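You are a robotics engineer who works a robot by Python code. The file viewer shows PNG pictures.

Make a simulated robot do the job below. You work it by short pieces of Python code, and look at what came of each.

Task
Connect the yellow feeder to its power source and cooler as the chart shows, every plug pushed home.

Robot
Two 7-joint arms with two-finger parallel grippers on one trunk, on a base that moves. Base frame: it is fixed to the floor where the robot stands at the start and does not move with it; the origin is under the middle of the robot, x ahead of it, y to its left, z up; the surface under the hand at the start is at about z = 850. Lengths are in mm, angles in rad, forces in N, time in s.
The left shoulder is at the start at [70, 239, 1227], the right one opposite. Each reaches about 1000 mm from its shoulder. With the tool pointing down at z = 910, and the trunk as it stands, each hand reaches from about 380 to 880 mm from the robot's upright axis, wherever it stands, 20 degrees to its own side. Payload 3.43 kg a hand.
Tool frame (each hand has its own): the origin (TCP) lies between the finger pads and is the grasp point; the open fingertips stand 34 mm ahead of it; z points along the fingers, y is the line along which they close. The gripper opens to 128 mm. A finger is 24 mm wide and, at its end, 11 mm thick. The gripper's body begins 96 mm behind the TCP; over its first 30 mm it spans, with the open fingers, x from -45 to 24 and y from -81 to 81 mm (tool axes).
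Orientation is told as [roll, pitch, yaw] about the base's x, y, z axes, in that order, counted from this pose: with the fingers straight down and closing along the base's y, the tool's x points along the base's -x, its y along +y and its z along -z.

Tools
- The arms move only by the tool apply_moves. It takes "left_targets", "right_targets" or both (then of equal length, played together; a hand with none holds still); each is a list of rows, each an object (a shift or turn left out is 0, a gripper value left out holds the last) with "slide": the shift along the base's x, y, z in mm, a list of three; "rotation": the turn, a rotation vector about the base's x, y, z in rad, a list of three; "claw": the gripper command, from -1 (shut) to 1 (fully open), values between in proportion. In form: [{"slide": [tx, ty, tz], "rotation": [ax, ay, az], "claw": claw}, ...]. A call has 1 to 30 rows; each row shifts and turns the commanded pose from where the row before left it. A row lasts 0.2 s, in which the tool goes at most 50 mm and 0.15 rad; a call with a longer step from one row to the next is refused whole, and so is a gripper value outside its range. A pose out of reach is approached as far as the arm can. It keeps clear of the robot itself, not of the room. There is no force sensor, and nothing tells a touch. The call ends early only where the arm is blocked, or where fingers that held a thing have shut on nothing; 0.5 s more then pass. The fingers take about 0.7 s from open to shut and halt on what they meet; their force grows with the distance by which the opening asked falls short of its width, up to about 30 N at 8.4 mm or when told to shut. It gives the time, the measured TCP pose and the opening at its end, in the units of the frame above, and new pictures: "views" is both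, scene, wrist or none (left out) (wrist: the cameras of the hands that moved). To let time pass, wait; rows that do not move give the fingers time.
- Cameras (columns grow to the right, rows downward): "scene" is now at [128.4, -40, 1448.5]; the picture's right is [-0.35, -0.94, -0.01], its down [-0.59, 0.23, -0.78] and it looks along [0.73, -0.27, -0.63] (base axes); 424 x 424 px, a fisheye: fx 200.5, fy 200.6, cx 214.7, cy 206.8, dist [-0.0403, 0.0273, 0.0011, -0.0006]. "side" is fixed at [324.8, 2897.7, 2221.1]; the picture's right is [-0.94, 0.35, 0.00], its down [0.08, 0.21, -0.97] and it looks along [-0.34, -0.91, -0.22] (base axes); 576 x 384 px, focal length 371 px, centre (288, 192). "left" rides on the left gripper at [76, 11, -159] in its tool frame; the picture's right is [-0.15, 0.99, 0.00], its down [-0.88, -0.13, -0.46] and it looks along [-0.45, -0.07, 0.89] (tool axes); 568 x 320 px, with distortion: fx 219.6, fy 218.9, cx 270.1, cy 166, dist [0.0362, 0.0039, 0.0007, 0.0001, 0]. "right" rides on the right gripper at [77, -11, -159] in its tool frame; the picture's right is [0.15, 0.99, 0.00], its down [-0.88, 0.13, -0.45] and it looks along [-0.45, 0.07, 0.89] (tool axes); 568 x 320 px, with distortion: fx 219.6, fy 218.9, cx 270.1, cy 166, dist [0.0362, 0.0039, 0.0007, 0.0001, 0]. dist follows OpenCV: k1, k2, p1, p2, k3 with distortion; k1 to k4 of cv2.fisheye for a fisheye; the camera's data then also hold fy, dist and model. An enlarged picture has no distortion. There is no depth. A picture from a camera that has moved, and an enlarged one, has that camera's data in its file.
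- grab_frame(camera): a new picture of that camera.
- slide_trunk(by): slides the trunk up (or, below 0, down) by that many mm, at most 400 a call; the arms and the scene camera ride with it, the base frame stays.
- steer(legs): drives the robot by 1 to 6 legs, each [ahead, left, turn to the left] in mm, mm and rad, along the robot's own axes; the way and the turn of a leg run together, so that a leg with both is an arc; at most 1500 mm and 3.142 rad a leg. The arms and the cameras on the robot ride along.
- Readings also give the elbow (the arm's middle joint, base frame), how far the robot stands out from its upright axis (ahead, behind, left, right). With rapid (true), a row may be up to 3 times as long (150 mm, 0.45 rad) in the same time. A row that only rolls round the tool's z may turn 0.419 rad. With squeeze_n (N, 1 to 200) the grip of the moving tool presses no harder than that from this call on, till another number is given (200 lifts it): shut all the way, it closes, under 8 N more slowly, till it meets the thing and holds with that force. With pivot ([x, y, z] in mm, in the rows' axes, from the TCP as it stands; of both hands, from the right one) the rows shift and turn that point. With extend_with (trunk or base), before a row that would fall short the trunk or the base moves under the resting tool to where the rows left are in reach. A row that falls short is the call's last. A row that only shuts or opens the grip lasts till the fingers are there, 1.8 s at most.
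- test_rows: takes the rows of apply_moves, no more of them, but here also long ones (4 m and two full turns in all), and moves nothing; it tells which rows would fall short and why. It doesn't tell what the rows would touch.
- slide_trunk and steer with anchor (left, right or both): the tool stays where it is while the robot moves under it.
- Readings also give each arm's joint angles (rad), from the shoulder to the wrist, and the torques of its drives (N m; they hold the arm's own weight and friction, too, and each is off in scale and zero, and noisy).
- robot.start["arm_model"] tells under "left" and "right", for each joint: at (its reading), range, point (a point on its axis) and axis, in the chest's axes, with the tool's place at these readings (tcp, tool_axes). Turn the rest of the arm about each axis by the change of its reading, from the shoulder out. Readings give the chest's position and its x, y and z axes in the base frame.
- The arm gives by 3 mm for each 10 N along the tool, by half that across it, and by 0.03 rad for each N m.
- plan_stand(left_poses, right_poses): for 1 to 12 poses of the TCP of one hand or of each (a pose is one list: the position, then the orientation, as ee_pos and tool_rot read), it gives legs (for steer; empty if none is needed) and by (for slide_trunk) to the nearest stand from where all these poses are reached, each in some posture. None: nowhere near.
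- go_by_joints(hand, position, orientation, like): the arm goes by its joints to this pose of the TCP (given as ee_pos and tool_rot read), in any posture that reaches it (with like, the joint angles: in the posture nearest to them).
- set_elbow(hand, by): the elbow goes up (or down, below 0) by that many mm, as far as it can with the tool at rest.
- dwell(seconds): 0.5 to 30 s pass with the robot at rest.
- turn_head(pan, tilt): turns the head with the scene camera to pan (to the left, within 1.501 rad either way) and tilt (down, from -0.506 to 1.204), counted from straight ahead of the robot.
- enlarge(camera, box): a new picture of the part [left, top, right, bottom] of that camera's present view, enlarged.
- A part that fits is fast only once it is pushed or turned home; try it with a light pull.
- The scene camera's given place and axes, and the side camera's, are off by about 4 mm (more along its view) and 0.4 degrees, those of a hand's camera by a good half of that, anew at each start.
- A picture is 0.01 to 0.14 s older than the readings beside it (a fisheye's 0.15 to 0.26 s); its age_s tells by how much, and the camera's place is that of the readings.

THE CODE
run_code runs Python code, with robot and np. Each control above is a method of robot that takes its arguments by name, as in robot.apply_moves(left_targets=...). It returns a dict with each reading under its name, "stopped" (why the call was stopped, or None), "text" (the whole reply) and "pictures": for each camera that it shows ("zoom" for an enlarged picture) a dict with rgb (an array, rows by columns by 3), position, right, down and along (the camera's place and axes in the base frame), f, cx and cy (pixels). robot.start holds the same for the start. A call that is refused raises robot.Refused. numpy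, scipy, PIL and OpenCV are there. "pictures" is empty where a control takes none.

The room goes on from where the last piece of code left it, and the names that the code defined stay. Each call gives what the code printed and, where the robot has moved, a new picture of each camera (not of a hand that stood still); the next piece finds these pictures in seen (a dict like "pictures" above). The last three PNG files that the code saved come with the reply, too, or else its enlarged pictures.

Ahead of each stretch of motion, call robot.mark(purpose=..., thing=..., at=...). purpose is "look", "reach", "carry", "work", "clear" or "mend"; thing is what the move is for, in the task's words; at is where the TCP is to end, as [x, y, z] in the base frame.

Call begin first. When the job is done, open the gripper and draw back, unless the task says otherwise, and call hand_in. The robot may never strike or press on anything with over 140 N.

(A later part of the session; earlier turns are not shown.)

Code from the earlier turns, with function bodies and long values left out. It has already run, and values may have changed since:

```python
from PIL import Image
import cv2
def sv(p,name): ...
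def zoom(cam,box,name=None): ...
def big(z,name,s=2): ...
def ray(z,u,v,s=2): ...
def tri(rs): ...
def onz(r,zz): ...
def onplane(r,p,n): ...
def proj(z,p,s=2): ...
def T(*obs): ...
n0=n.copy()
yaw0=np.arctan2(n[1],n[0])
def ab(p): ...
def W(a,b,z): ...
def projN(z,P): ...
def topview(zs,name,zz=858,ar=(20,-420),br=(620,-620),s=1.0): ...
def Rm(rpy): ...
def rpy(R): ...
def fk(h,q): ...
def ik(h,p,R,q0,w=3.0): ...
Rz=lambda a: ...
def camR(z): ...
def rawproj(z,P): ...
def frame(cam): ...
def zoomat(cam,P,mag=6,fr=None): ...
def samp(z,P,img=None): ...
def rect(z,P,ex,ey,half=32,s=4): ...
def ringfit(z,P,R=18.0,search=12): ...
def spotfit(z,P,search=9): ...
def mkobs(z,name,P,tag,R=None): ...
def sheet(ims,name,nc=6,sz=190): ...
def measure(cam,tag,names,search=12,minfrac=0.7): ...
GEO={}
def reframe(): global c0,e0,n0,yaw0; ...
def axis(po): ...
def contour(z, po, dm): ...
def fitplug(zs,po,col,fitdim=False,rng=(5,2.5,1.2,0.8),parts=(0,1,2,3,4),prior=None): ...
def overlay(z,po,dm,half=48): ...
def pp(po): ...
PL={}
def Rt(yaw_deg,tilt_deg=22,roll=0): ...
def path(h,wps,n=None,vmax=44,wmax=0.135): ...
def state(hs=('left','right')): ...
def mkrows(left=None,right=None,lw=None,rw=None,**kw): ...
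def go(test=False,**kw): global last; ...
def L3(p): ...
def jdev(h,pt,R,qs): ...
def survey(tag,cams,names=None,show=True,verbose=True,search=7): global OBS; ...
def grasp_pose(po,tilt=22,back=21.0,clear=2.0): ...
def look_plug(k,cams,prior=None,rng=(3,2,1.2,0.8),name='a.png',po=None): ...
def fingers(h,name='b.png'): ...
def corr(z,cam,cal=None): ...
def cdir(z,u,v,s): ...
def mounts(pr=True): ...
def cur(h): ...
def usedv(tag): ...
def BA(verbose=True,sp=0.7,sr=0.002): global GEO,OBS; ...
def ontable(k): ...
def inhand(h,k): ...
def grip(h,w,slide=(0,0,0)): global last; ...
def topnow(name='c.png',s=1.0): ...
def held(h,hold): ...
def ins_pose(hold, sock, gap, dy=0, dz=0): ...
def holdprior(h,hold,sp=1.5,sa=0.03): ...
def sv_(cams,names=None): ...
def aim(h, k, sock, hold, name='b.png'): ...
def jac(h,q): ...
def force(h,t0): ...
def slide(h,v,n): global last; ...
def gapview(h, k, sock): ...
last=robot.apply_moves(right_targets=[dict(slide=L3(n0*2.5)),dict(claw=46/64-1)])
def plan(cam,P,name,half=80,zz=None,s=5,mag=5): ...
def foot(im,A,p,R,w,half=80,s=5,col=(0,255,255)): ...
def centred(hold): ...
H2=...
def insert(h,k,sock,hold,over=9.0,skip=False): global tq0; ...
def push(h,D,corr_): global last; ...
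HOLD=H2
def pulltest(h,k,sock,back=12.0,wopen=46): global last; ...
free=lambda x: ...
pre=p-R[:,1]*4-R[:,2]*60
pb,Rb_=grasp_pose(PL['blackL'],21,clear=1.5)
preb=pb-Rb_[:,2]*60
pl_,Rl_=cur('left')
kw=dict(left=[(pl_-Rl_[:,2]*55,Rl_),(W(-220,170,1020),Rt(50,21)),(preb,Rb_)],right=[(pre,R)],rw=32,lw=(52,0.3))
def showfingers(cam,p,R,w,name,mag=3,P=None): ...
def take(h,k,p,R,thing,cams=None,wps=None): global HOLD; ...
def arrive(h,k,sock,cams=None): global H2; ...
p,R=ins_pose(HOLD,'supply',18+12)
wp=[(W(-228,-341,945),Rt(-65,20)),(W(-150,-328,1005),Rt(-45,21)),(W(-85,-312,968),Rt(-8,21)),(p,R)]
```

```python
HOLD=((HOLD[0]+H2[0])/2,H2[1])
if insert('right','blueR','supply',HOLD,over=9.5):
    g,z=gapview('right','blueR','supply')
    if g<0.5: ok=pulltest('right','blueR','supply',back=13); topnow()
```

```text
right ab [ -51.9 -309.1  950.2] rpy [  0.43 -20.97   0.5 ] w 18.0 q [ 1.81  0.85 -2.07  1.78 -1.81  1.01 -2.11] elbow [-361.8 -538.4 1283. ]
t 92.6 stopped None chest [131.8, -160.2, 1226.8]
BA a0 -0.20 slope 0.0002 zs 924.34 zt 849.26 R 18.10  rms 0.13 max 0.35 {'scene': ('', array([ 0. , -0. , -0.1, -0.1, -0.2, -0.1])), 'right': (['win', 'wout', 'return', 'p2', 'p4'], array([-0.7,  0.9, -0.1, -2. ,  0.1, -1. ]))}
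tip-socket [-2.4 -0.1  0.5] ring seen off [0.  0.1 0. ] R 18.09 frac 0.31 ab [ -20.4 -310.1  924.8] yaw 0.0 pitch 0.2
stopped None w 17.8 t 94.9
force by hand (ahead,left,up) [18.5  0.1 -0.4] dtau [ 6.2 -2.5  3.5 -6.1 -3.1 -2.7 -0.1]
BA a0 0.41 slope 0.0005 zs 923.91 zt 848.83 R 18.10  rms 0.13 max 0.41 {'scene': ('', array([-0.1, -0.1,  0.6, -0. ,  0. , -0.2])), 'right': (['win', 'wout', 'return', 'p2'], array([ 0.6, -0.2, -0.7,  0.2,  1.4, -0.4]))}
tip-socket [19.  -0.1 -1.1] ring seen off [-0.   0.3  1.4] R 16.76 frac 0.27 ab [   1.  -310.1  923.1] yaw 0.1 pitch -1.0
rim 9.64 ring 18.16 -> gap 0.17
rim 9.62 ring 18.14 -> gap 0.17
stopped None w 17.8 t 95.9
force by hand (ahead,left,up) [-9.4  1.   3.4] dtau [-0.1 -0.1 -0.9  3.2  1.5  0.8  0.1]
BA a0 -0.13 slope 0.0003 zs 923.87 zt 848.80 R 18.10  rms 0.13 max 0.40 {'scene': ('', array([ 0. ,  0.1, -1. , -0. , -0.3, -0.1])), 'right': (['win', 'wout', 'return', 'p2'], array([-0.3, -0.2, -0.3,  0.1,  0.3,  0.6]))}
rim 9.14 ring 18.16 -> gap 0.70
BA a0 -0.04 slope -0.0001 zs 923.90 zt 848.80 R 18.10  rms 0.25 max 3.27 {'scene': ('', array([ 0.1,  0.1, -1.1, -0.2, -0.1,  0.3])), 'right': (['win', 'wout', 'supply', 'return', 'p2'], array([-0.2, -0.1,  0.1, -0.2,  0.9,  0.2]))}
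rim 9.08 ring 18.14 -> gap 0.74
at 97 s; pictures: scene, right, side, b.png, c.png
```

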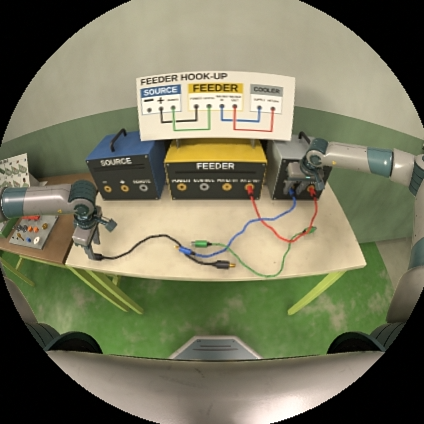

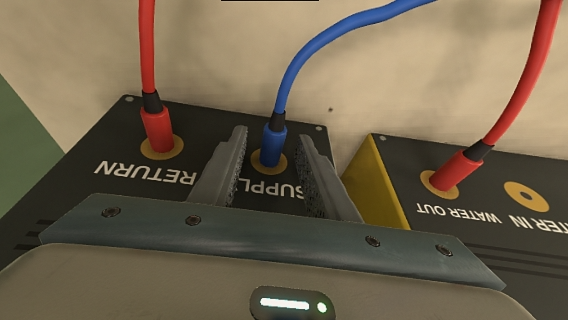

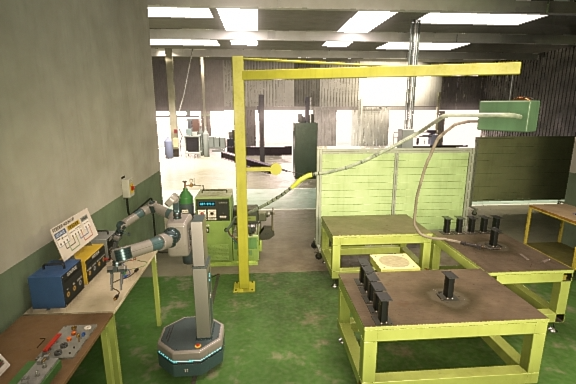

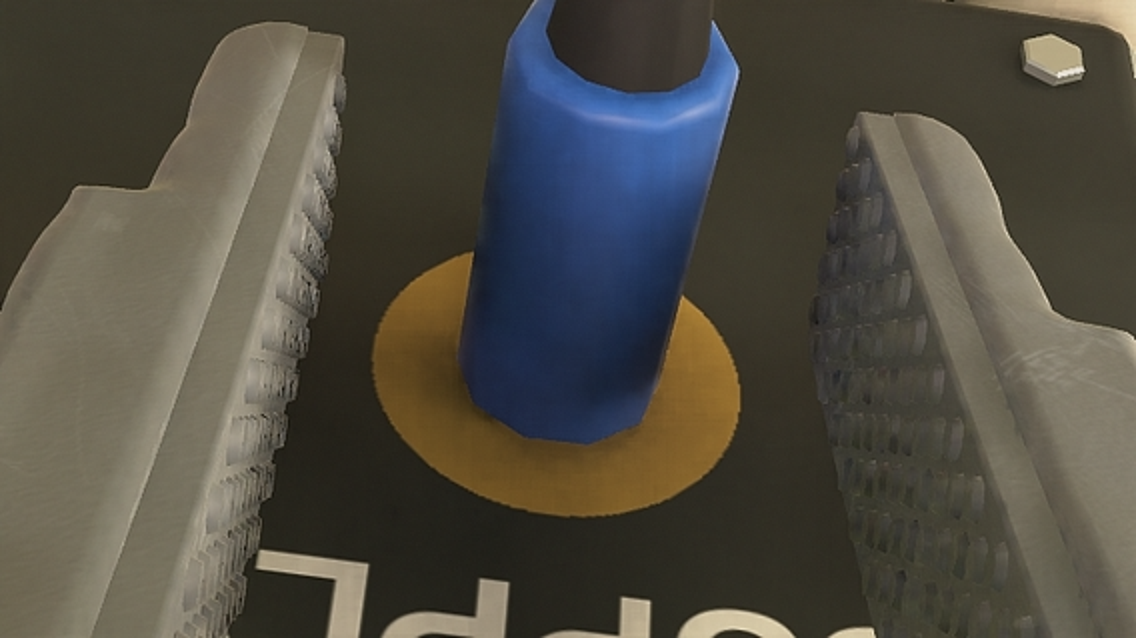

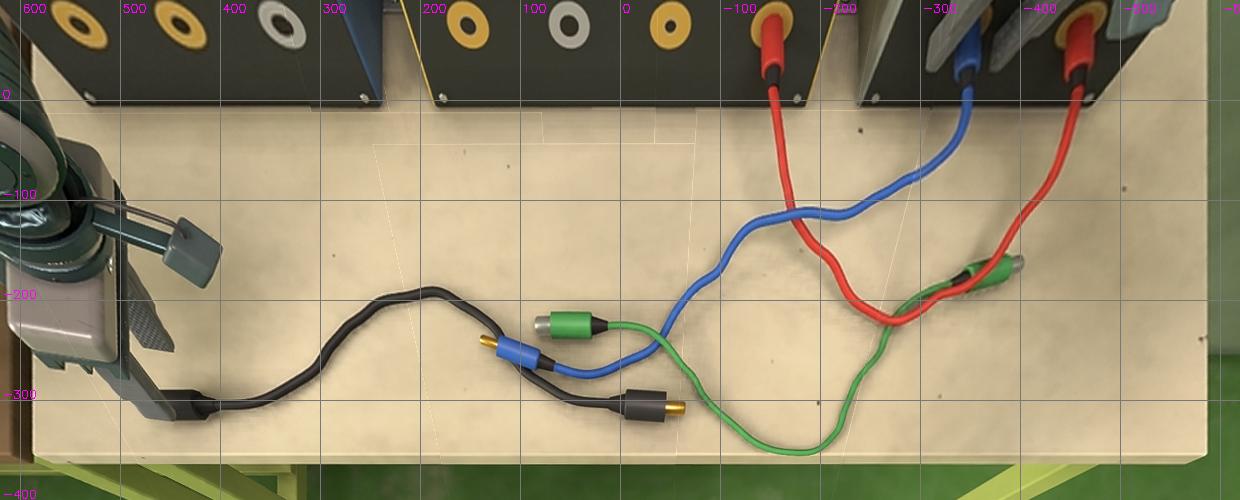

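```python
pr_,Rr_=cur('right')
robot.mark(purpose='clear',thing='blue plug in SUPPLY, on toward the right plug of the black lead',at=L3(W(-300,-40,1010)))
kw=dict(right=[(pr_-Rr_[:,2]*60,Rr_),(W(-300,-40,1010),Rt(-80,21))])
go(test=True,**kw); go(**kw)
sv_(['scene','left','right']); state(['left'])
zs=look_plug('blackL',['left','scene'],prior=lambda x:[(x[2]-GEO['zt']-13.7)/.7,x[4]/.04])
big(zoomat('right',W(-270,50,860),2),'b.png')
```

```text
14 every row is in reach
right ab [-298.7  -37.7 1010.5] rpy [  0.04 -21.16 -79.88] w 45.8 q [ 1.89  0.14 -1.88  2.08 -1.37  1.56  0.12] elbow [-255.8 -269.  1350.8]
t 100.8 stopped None chest [132.2, -158.7, 1226.3]
BA a0 -0.14 slope -0.0003 zs 924.34 zt 849.29 R 18.10  rms 0.14 max 0.42 {'scene': ('', array([-0.3,  0. ,  0.1, -0. ,  0.3, -0.1])), 'left': (['minus', 'p7'], array([-0.3, -0.7, -0.2,  1.7, -0.9,  0.8])), 'right': (['win', 'wout', 'p2', 'p3'], array([-0.4, -0.1,  0.1,  0.3, -0.9,  0.2]))}
left ab [-306.2  408.4  942.9] rpy [ -0.05 -21.    91.17] w 51.8 q [ 1.83  1.1  -2.1   2.31 -1.82  1.62 -0.34] elbow [-457.5  611.7 1268.2]
t 100.8 stopped None chest [132.2, -158.7, 1226.3]
blackL ab [-307.1  457.9  863.3] yaw 90.1 pitch -1.4
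Traceback (most recent call last):
  File "code44", line 8, in <module>
    big(zoomat('right',W(-270,50,860),2),'b.png')
    ~~~^^^^^^^^^^^^^^^^^^^^^^^^^^^^^^^^^^^^^^^^^^
  File "code2", line 9, in big
    im=Image.fromarray(z['rgb']); im=im.resize((im.width*s,im.height*s),Image.BICUBIC); im.save(name)
                       ~^^^^^^^
TypeError: 'NoneType' object is not subscriptable
at 101 s; pictures: scene, right, side, a.png
```

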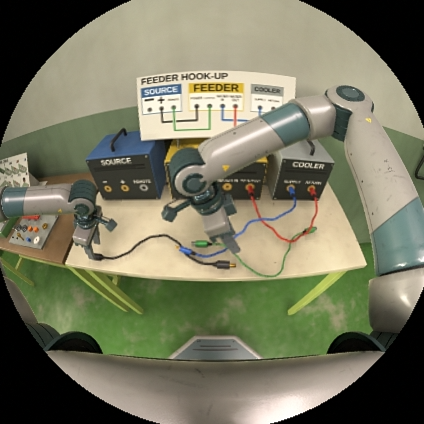

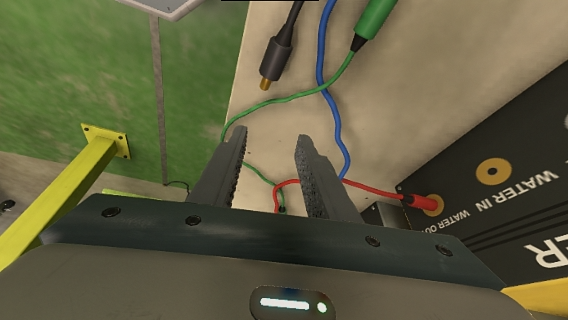

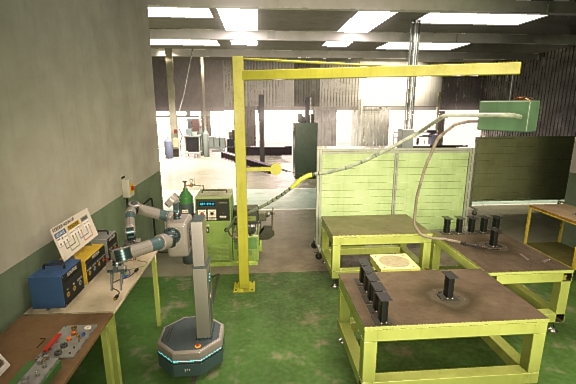

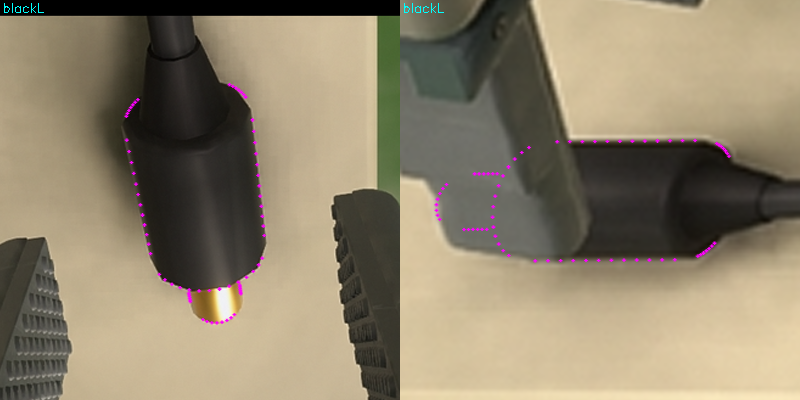

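```python
p,R=grasp_pose(PL['blackL'],20.5,back=22,clear=2)
ok=take('left','blackL',p,R,'left plug of the black lead',cams=['left'])
if ok and 23<last['left_grip_width']<30:
    p,R=ins_pose(HOLD,'plus',20+12)
    robot.mark(purpose='carry',thing='black plug to the source + socket',at=L3(p))
    wp=[(W(-298,432,925),Rt(89,21)),(W(-190,435,968),Rt(62,21)),(W(-98,400,960),Rt(12,22)),(p,R)]
    go(test=True,left=wp,vmax=32); go(left=wp,vmax=32)
    arrive('left','blackL','plus')
```

```text
left ab [-306.6  426.7  886.5] rpy [  0.01 -20.5   90.21] w 51.8 q [ 1.73  1.12 -2.17  2.26 -1.96  1.51 -0.37] elbow [-463.4  613.7 1245.5]
t 103.0 stopped None chest [131.7, -158.2, 1228.0]
BA a0 0.17 slope -0.0001 zs 924.47 zt 849.40 R 18.10  rms 0.14 max 0.42 {'scene': ('', array([-0.2, -0.1,  0.2, -0.3,  0.2, -0.1]))}
blackL ab [-306.5  459.5  863.2] yaw 90.2 pitch -1.0
in hand: front [-21.4  -0.6  33.8] mid [-2.8 -0.5 26.4] tilt 21.6 side -0.0 finger clearance 1.8
off target [ 0.2  0.5 -0.1]
width 25.8 None 103.5
BA a0 -0.11 slope 0.0000 zs 924.47 zt 849.39 R 18.10  rms 0.14 max 0.35 {'scene': ('', array([-0.2, -0.1,  0.2, -0.2, -0.1, -0.2])), 'left': (['p7'], array([ 0.1, -0.1,  0.1,  0.2,  0.4,  0. ]))}
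blackL ab [-306.6  459.   862.6] yaw 90.1 pitch -1.2
in hand: front [-22.4  -0.2  34.1] mid [-3.8 -0.1 26.8] tilt 21.6 side -0.1 finger clearance 1.3
15 every row is in reach
left ab [-67.3 389.2 947.6] rpy [ -0.22 -21.57   0.21] w 25.8 q [ 1.81  0.98 -2.08  1.77 -1.8   0.98 -2.27] elbow [-418.   577.6 1274.3]
t 107.1 stopped None chest [133.2, -159.4, 1227.4]
BA a0 -0.27 slope -0.0006 zs 924.27 zt 849.20 R 18.11  rms 0.13 max 0.35 {'scene': ('', array([-0. , -0.1,  0.2, -0.1, -0.1,  0.1])), 'left': (['minus', 'remote', 'power', 'p0', 'p10'], array([ 0.9,  0.2,  0.1, -0.3,  1.3, -0.3]))}
blackL ab [-33.6 390.5 924.5] yaw 0.3 pitch -0.2
in hand: front [-22.   -0.2  33.8] mid [-3.5 -0.3 26.3] tilt 21.8 side 0.2 finger clearance 62.6
tip-socket [-13.6   0.7   0.2] ring seen off [-0.  -0.1 -0. ] R 18.11 frac 0.65 ab [-33.6 390.5 924.5] yaw 0.3 pitch -0.2
at 107 s; pictures: scene, left, side, a.png, b.png, c.png
```

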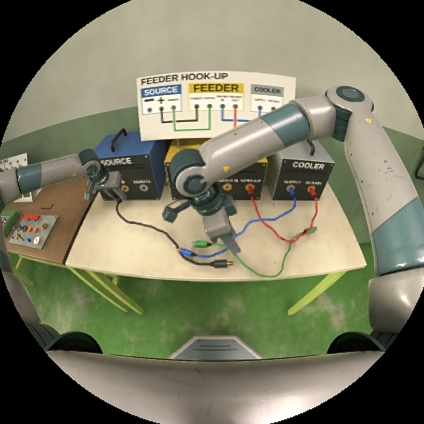

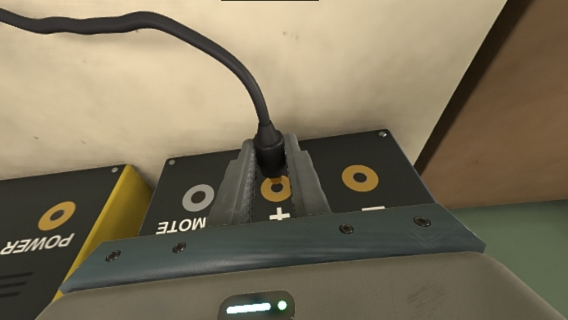

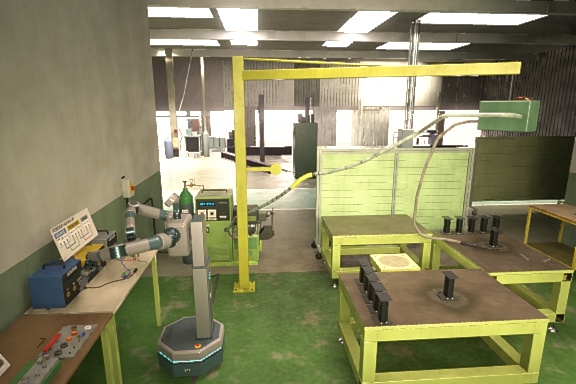

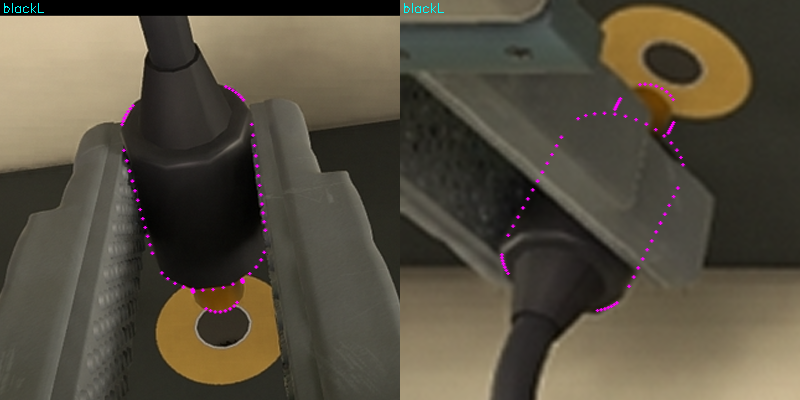

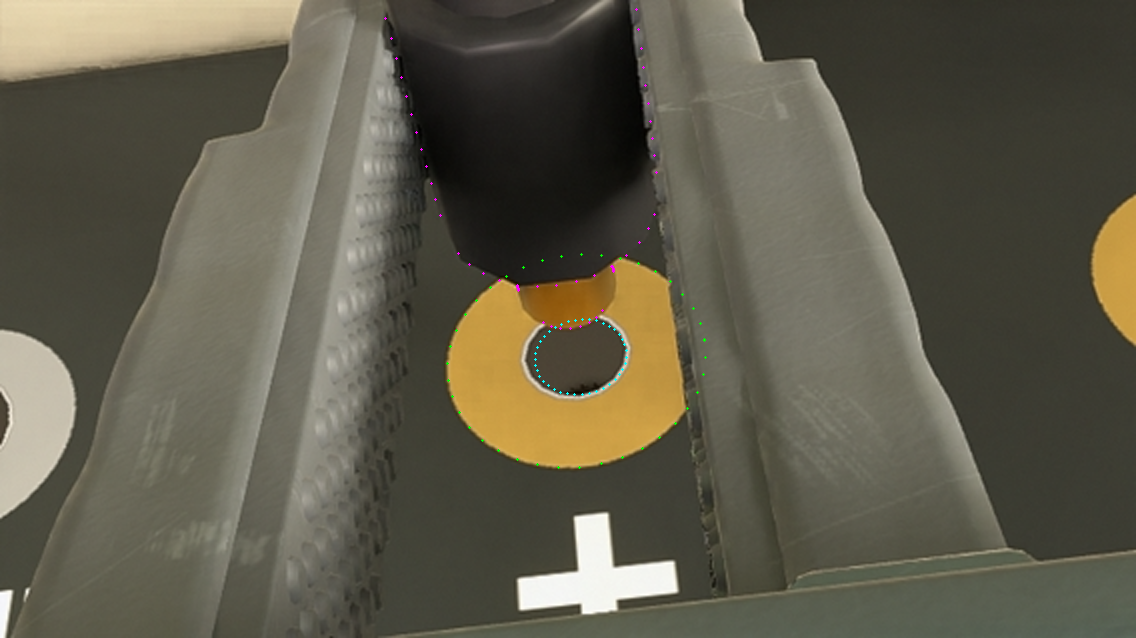

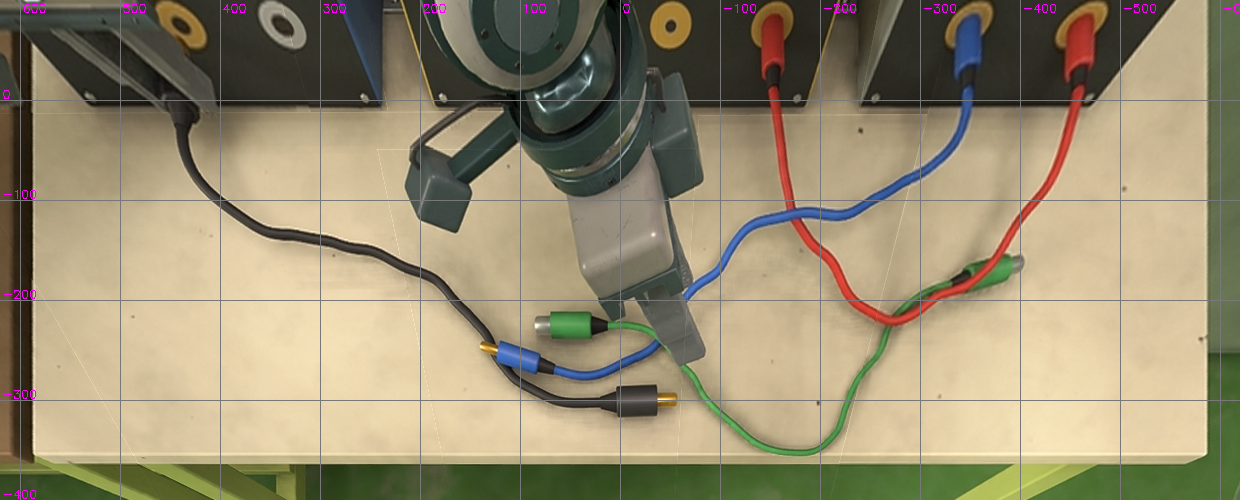

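```python
HOLD=H2
ok=insert('left','blackL','plus',HOLD,over=10)
```

```text
left ab [-55.1 391.8 948.6] rpy [ -0.01 -21.62  -0.24] w 25.8 q [ 1.82  0.96 -2.09  1.74 -1.78  0.96 -2.29] elbow [-409.2  572.2 1280.2]
t 108.1 stopped None chest [133.2, -159.4, 1227.6]
BA a0 0.11 slope 0.0001 zs 924.50 zt 849.41 R 18.11  rms 0.13 max 0.35 {'scene': ('', array([-0. ,  0. , -0. , -0. , -0.3,  0.1])), 'left': (['minus', 'remote', 'power', 'p0', 'p10'], array([-0.3, -0.7, -0. ,  0.8, -1.8, -1.6]))}
tip-socket [-3.5 -0.3 -0.2] ring seen off [-0. -0. -0.] R 18.12 frac 0.49 ab [-23.5 389.7 924.4] yaw -0.1 pitch -0.3
stopped None w 25.8 t 110.0
force by hand (ahead,left,up) [21.8  0.7 -0. ] dtau [ 6.9 -3.2  5.3 -5.9 -3.4 -3.6 -0.1]
BA a0 0.18 slope 0.0004 zs 924.34 zt 849.23 R 18.11  rms 0.13 max 0.34 {'scene': ('', array([-0.1, -0.2,  0.9, -0.3,  0. , -0.2])), 'left': (['minus', 'remote', 'power', 'p0', 'p10'], array([-0.2, -0.1, -0.1,  0.1, -1.2, -0.5]))}
tip-socket [20.5  0.  -0.6] ring seen off [ 0.   0.  -0.1] R 18.19 frac 0.34 ab [  0.5 390.  924.1] yaw 0.0 pitch -1.0
rim 13.32 ring 18.12 -> gap 0.45
at 110 s; pictures: scene, left, side, b.png, c.png
```

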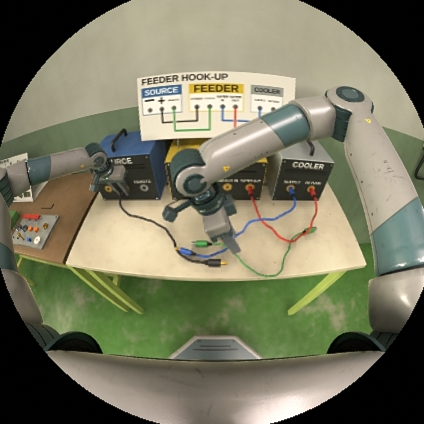

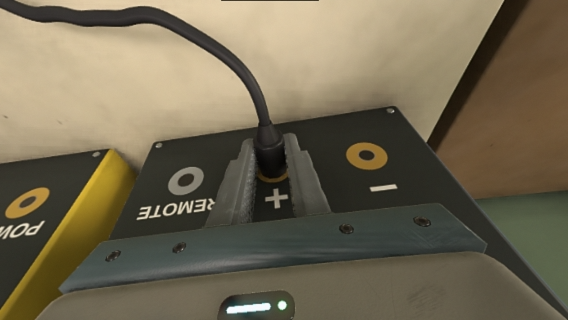

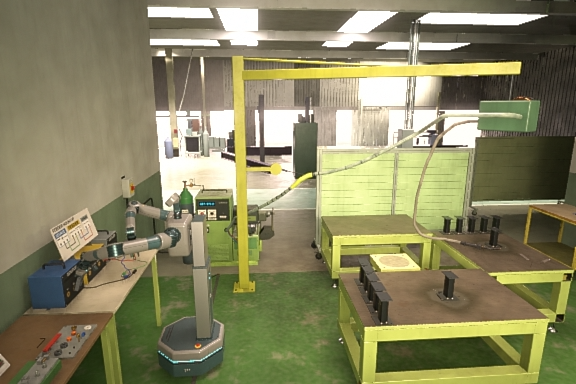

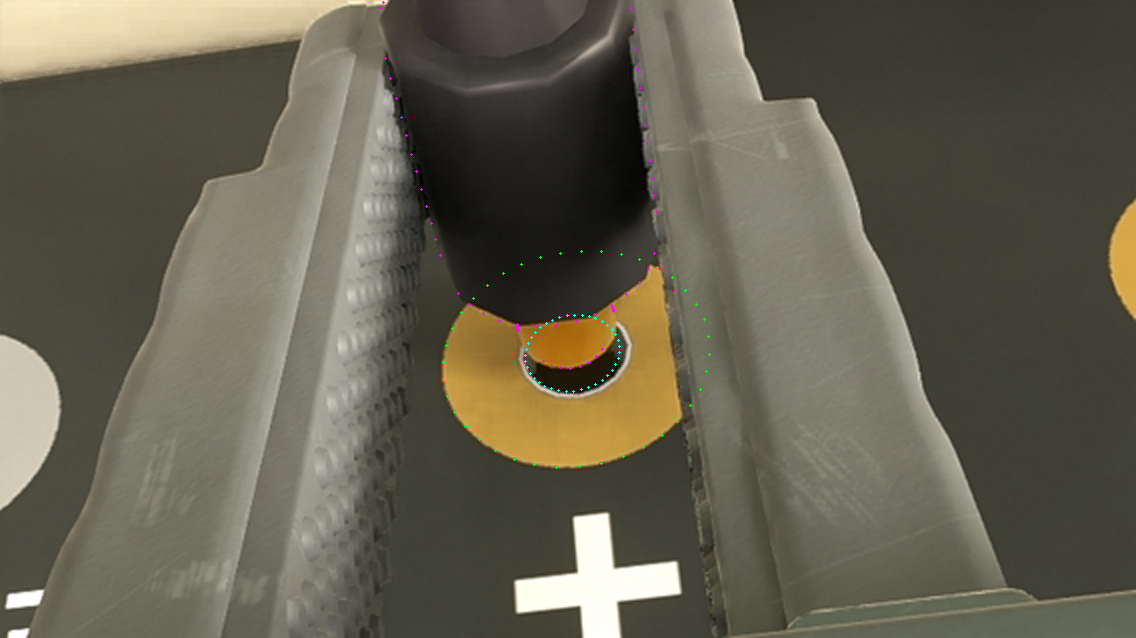

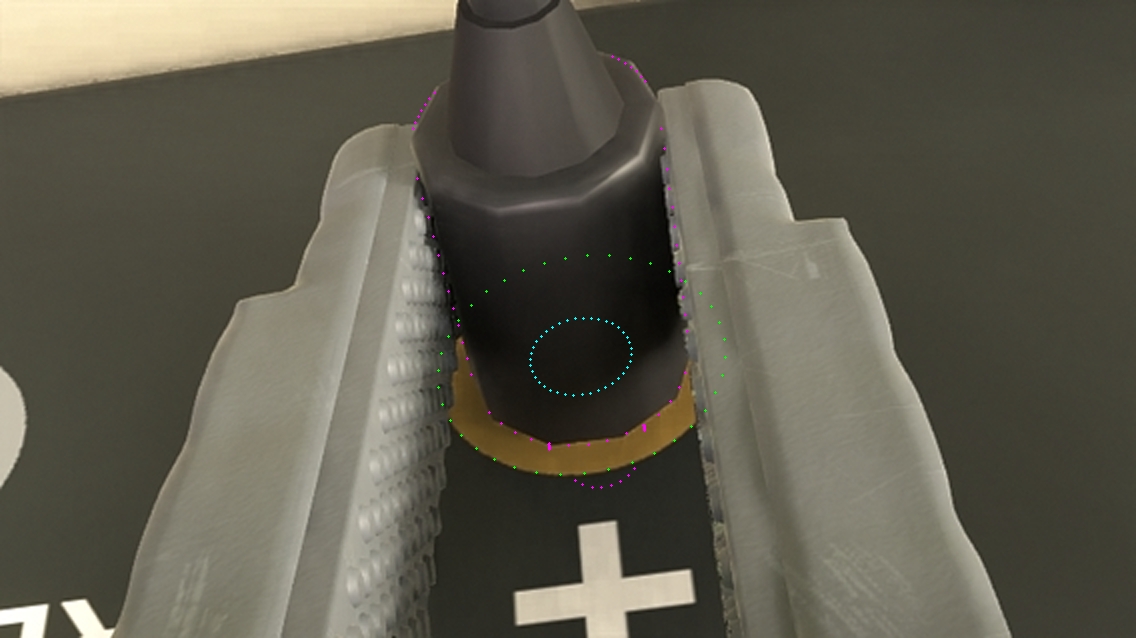

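```python
ok=pulltest('left','blackL','plus',back=12.5,wopen=52); topnow()
sv_(['scene','right'])
zs=look_plug('blackR',['scene','right'],po=np.r_[W(-298,-12,GEO['zt']+14),yaw0+np.radians(-86),0],prior=ontable('blackR'),rng=(5,3,2,1.2,0.8))
```

```text
stopped None w 25.8 t 111.0
force by hand (ahead,left,up) [-1.5 -0.4  2.6] dtau [ 1.6  0.6  0.5  0.8  0.1 -0.1 -0.1]
BA a0 -0.07 slope -0.0001 zs 924.31 zt 849.19 R 18.10  rms 0.13 max 0.36 {'scene': ('', array([-0. ,  0.3, -1.4,  0.1, -0.2, -0.1])), 'left': (['minus', 'remote', 'power', 'p0', 'p10'], array([ 1. , -0.1, -0.1,  0.9,  0.2,  0.8]))}
rim 12.96 ring 18.10 -> gap 0.85
BA a0 0.10 slope 0.0001 zs 924.20 zt 849.08 R 18.11  rms 0.13 max 0.35 {'scene': ('', array([-0. ,  0.1, -0.3,  0. , -0.3,  0.1])), 'left': (['minus', 'remote', 'power', 'p0', 'p10'], array([-0.2,  0.1,  0.7, -0.1,  0.3, -0.1]))}
rim 12.84 ring 18.12 -> gap 1.01
BA a0 0.09 slope 0.0002 zs 924.25 zt 849.14 R 18.11  rms 0.13 max 0.35 {'scene': ('', array([-0. ,  0.1, -0.2,  0. , -0.2,  0.1])), 'right': (['win', 'wout', 'p2', 'p3'], array([ 0. , -0. ,  0.5, -0.5,  0.1,  0.7]))}
blackR ab [-300.5  -16.   862.4] yaw -91.2 pitch -0.3
at 112 s; pictures: scene, left, side, b.png, c.png, a.png
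```

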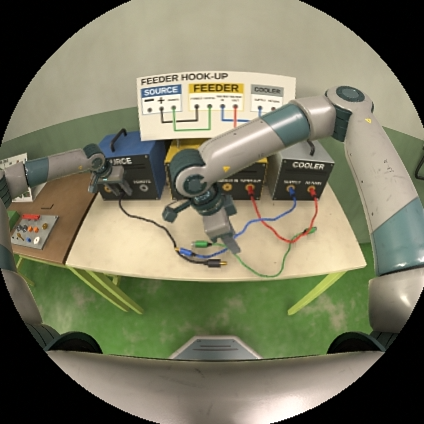

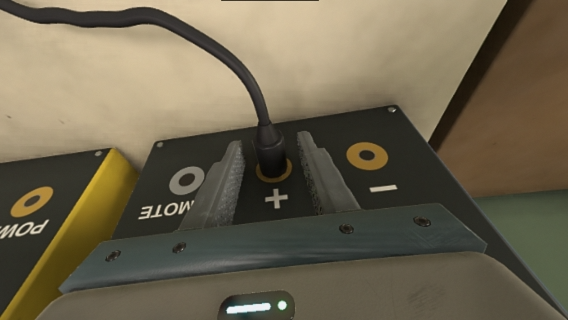

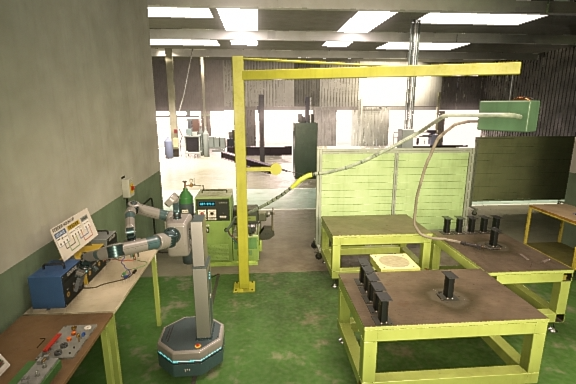

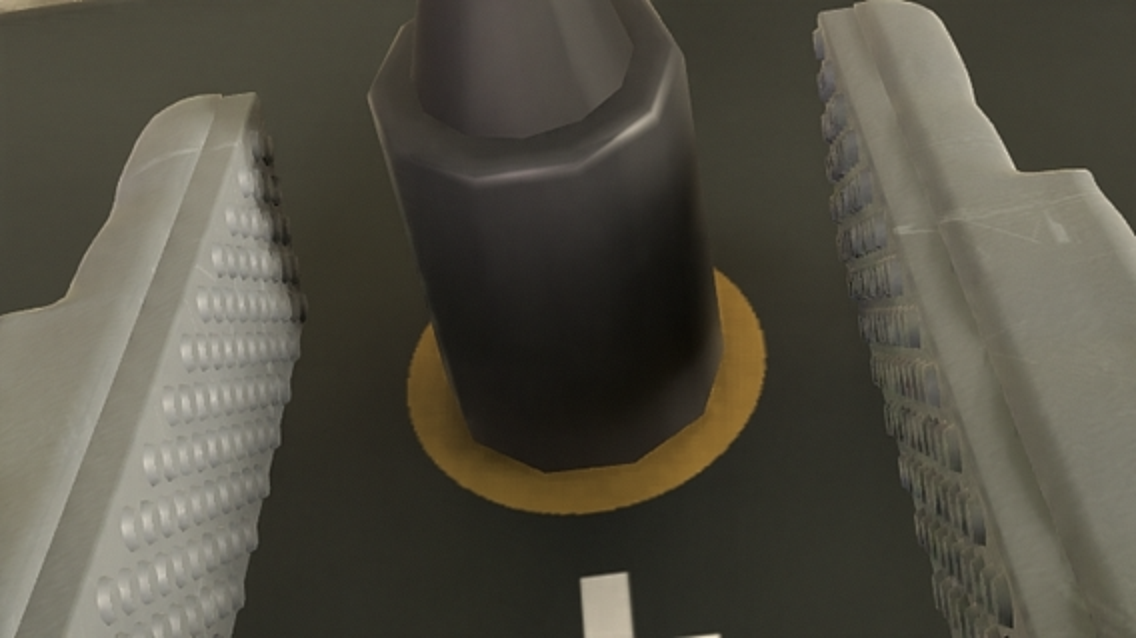

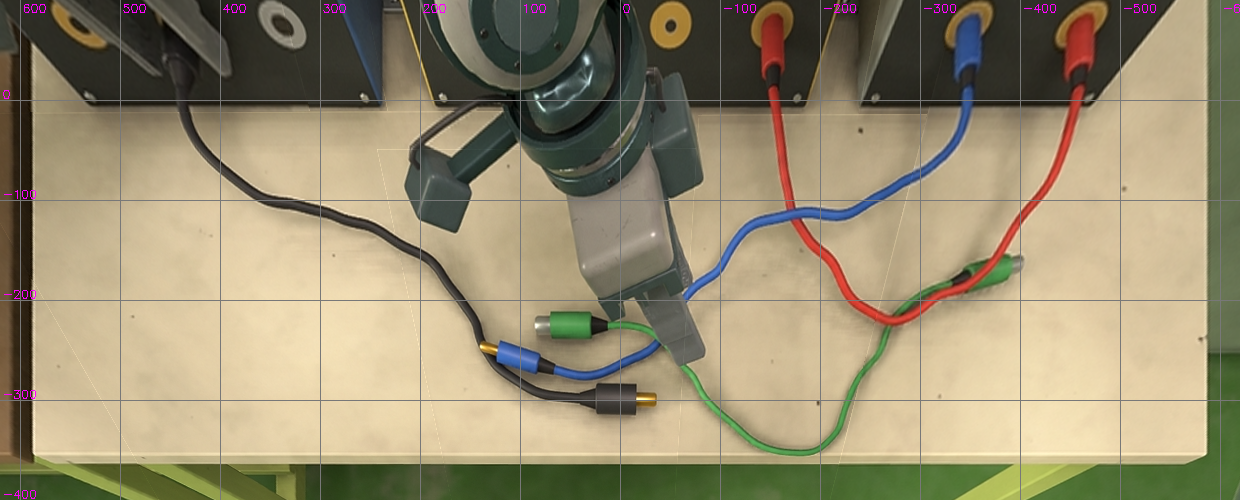

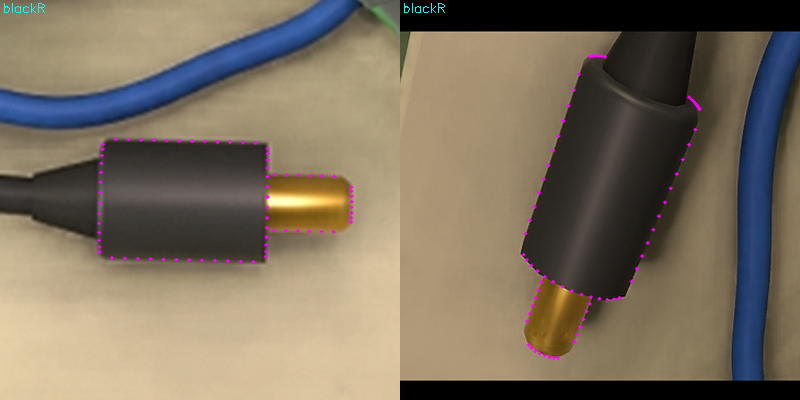

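```python
p,R=grasp_pose(PL['blackR'],21,back=22,clear=2); pre=p-R[:,1]*4-R[:,2]*45
pl_,Rl_=cur('left')
robot.mark(purpose='reach',thing='right plug of the black lead',at=L3(p))
kw=dict(left=[(pl_-Rl_[:,2]*60,Rl_),(W(-200,440,1040),Rt(20,21))],right=[(pre,R)],rw=40)
go(test=True,**kw); go(**kw)
sv_(['scene','left','right']); state(['right'])
zs=look_plug('blackR',['right','scene'],prior=lambda x:[(x[2]-GEO['zt']-13.7)/1.0,x[4]/.05])
p,R=grasp_pose(PL['blackR'],21,back=22,clear=2)
showfingers('right',p-R[:,1]*4,R,40,'b.png',2.2); topnow()
```

```text
7 every row is in reach
left ab [-200.2  440.  1040.2] rpy [  0.12 -21.33  19.78] w 51.8 q [ 2.1   1.26 -2.1   2.16 -1.81  1.34 -1.89] elbow [-529.5  637.4 1291.2]
right ab [-301.6   31.3  926.5] rpy [ -0.13 -21.35 -90.97] w 40.0 q [ 1.74 -0.04 -1.95  1.87 -1.4   1.51  0.29] elbow [-247.2 -192.1 1284.9]
t 113.8 stopped None chest [133.3, -157.8, 1226.1]
BA a0 -0.03 slope -0.0003 zs 923.97 zt 848.87 R 18.11  rms 0.19 max 1.98 {'scene': ('', array([-0. ,  0.1, -0.2, -0.1,  0. , -0.1])), 'left': (['minus', 'remote', 'power', 'p0', 'p1', 'p7', 'p10'], array([-0.2,  0.3,  0.9, -0.8, -0.2, -1.1])), 'right': (['win'], array([-0.1,  0.8, -0.3, -1.8,  0.4,  2. ]))}
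right ab [-301.6   31.1  927.7] rpy [ -0.04 -21.42 -91.05] w 40.0 q [ 1.74 -0.04 -1.95  1.87 -1.4   1.51  0.29] elbow [-247.2 -192.1 1284.9]
t 113.8 stopped None chest [133.3, -157.8, 1226.1]
blackR ab [-298.9  -17.6  859.8] yaw -91.2 pitch -0.5
at 114 s; pictures: scene, right, left, side, a.png, b.png, c.png
```

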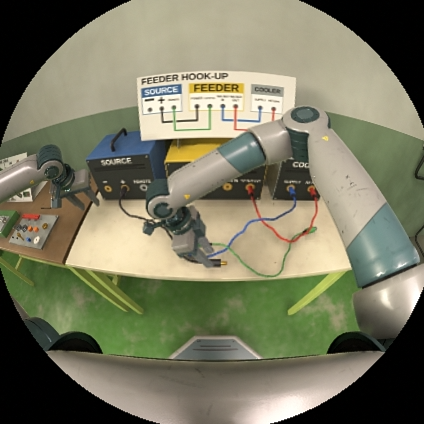

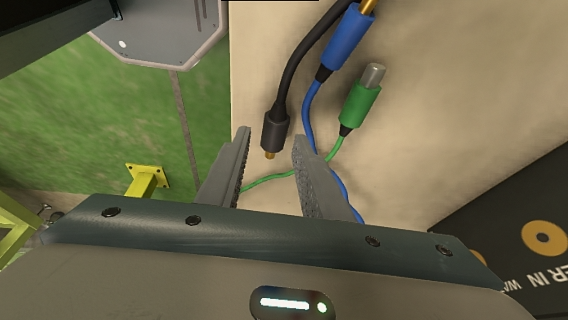

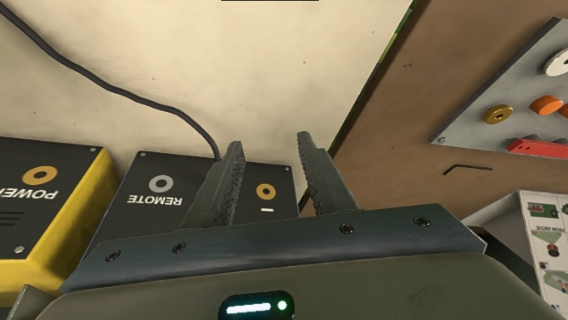

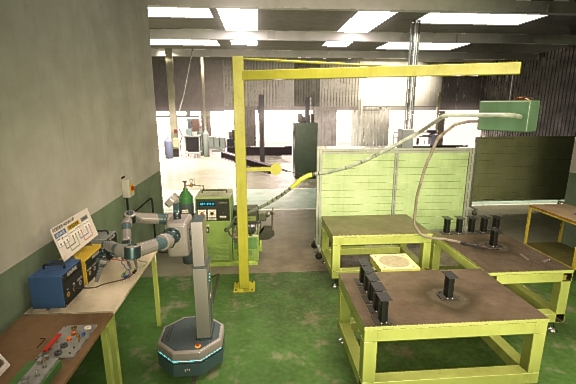

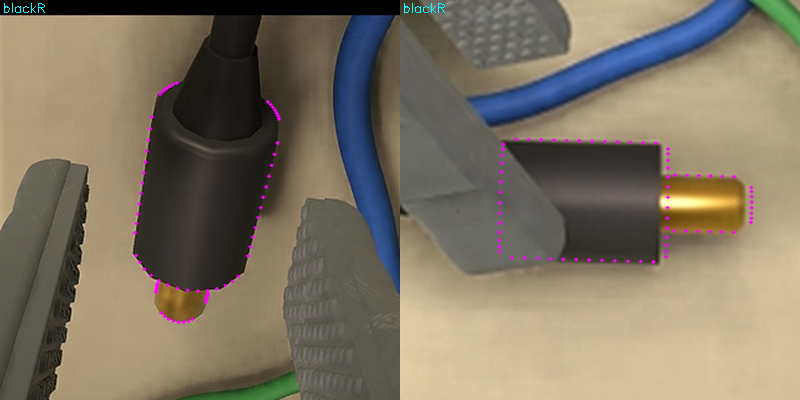

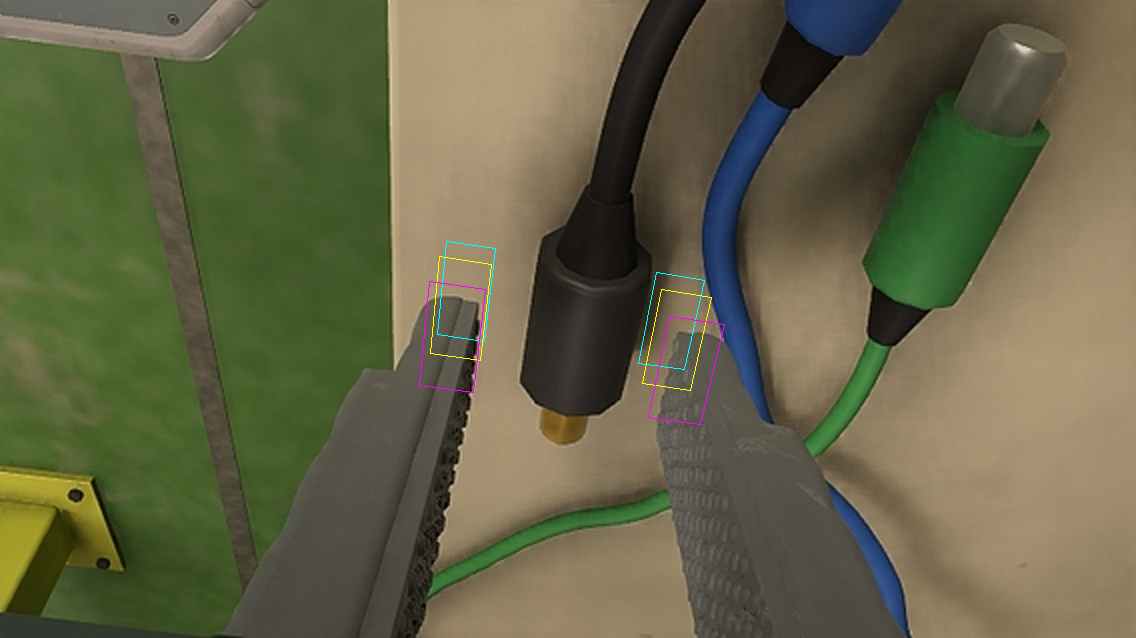

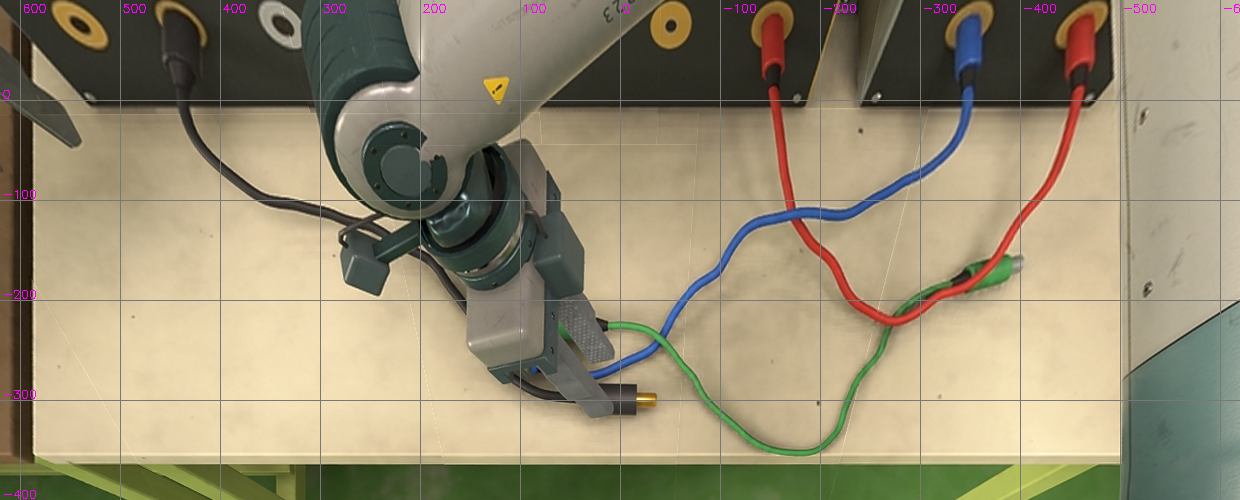

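```python
p,R=grasp_pose(PL['blackR'],21,back=22,clear=0.5)
ok=take('right','blackR',p-R[:,1]*8.5,R,'right plug of the black lead',cams=['right'],wps=[(p-R[:,1]*4-R[:,2]*12,R),(p-R[:,1]*8.5,R)])
topnow()
```

```text
right ab [-308.2   15.4  886.8] rpy [ -0.11 -20.99 -91.58] w 40.0 q [ 1.69 -0.02 -2.02  1.89 -1.48  1.45  0.33] elbow [-242.1 -196.6 1259.9]
t 115.2 stopped None chest [133.3, -158.0, 1225.6]
BA a0 -0.05 slope -0.0001 zs 923.88 zt 848.78 R 18.11  rms 0.13 max 0.34 {'scene': ('', array([-0.1, -0.1,  0.2, -0.2,  0.1, -0.2]))}
blackR ab [-304.2  -16.3  859.3] yaw -92.4 pitch -1.7
in hand: front [-20.6   5.   36.1] mid [-2.1  5.3 28.4] tilt 22.6 side -0.8 finger clearance 0.9
off target [-1.6  1.7  0.3]
width 25.8 None 115.9
BA a0 0.08 slope 0.0000 zs 923.82 zt 848.74 R 18.11  rms 0.14 max 0.34 {'scene': ('', array([-0.1, -0. ,  0.1, -0.1,  0.1, -0.1]))}
blackR ab [-308.   -15.   861.1] yaw -91.2 pitch 0.1
in hand: front [-19.1   0.3  34.7] mid [-0.4  0.1 27.7] tilt 20.5 side 0.4 finger clearance 2.1
at 116 s; pictures: scene, right, side, a.png, b.png, c.png
```

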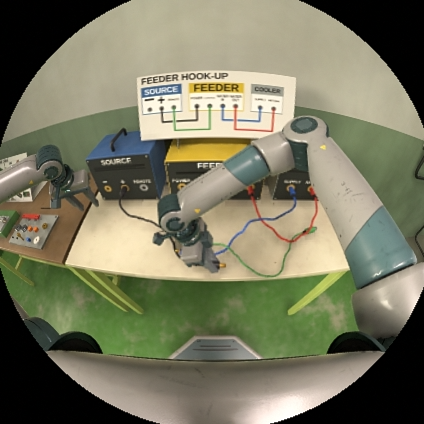

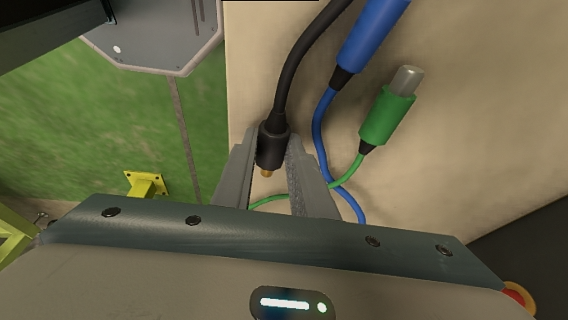

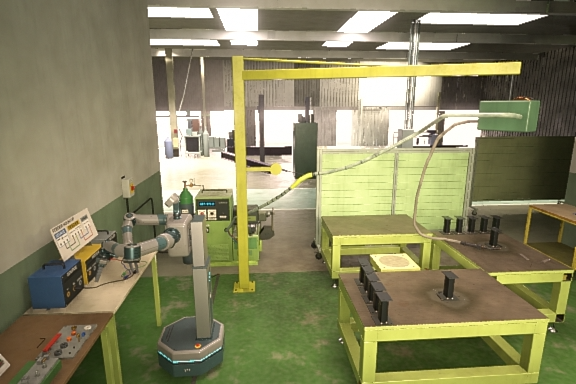

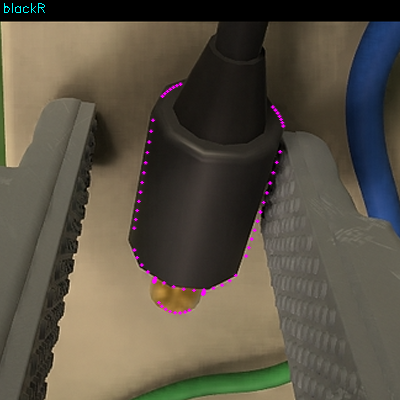

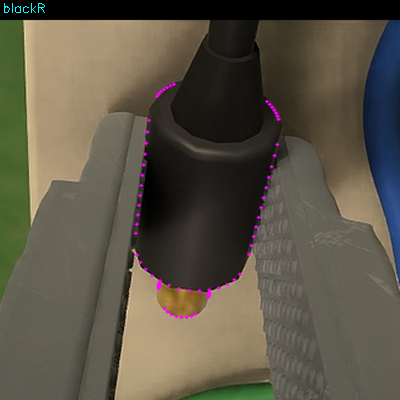

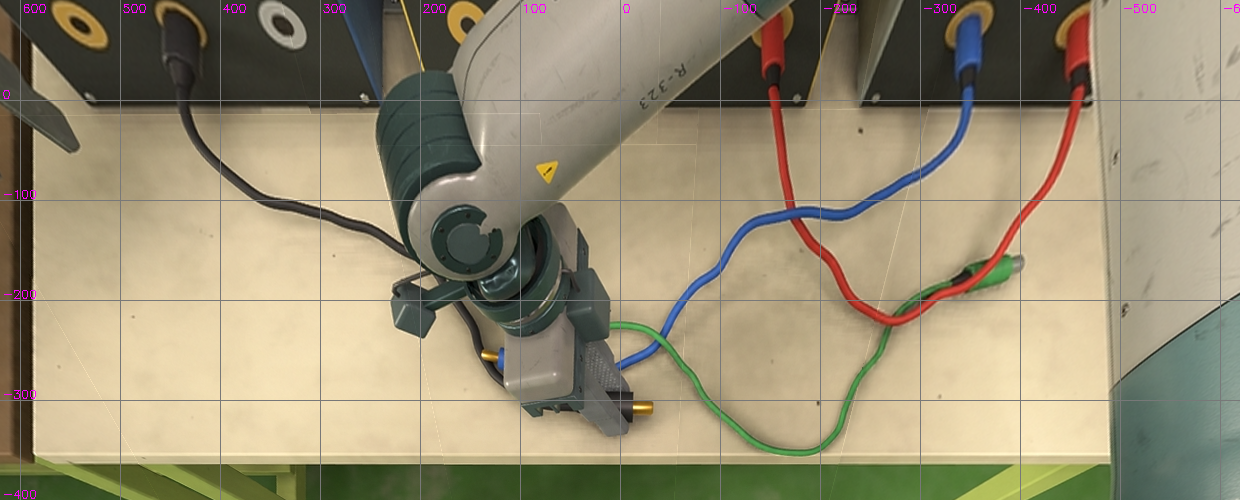

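```python
p,R=ins_pose(HOLD,'power',20+12)
robot.mark(purpose='carry',thing='black plug to the feeder POWER socket',at=L3(p))
wp=[(W(-318,62,898),Rt(-84,21)),(W(-290,108,960),Rt(-58,21)),(W(-170,132,980),Rt(-18,21)),(W(-100,135,956),Rt(-3,21)),(p,R)]
go(test=True,right=wp,vmax=32); go(right=wp,vmax=32)
arrive('right','blackR','power')
```

```text
16 every row is in reach
right ab [-64.7 134.3 949. ] rpy [  0.   -20.78  -0.37] w 25.8 q [ 1.7  -0.07 -1.92  1.36 -1.75  1.21 -1.63] elbow [-242.5 -177.8 1271.9]
t 119.6 stopped None chest [133.8, -158.2, 1225.6]
BA a0 -0.21 slope -0.0006 zs 923.74 zt 848.69 R 18.10  rms 0.14 max 0.35 {'scene': ('', array([-0.1, -0. ,  0.1, -0.2, -0.1, -0.1])), 'right': (['remote', 'control', 'win', 'p0', 'p1', 'p10'], array([-0.1,  0.1,  0.6,  0.3, -1.1, -2. ]))}
blackR ab [-33.8 133.9 923. ] yaw -0.0 pitch 0.8
in hand: front [-18.9   0.2  34.5] mid [-0.1  0.1 27.7] tilt 20.0 side 0.3 finger clearance 63.9
tip-socket [-13.8  -1.2  -0.4] ring seen off [-0.  0. -0.] R 18.08 frac 0.63 ab [-33.8 133.9 923. ] yaw -0.0 pitch 0.8
at 120 s; pictures: scene, right, side, a.png, b.png, c.png
```

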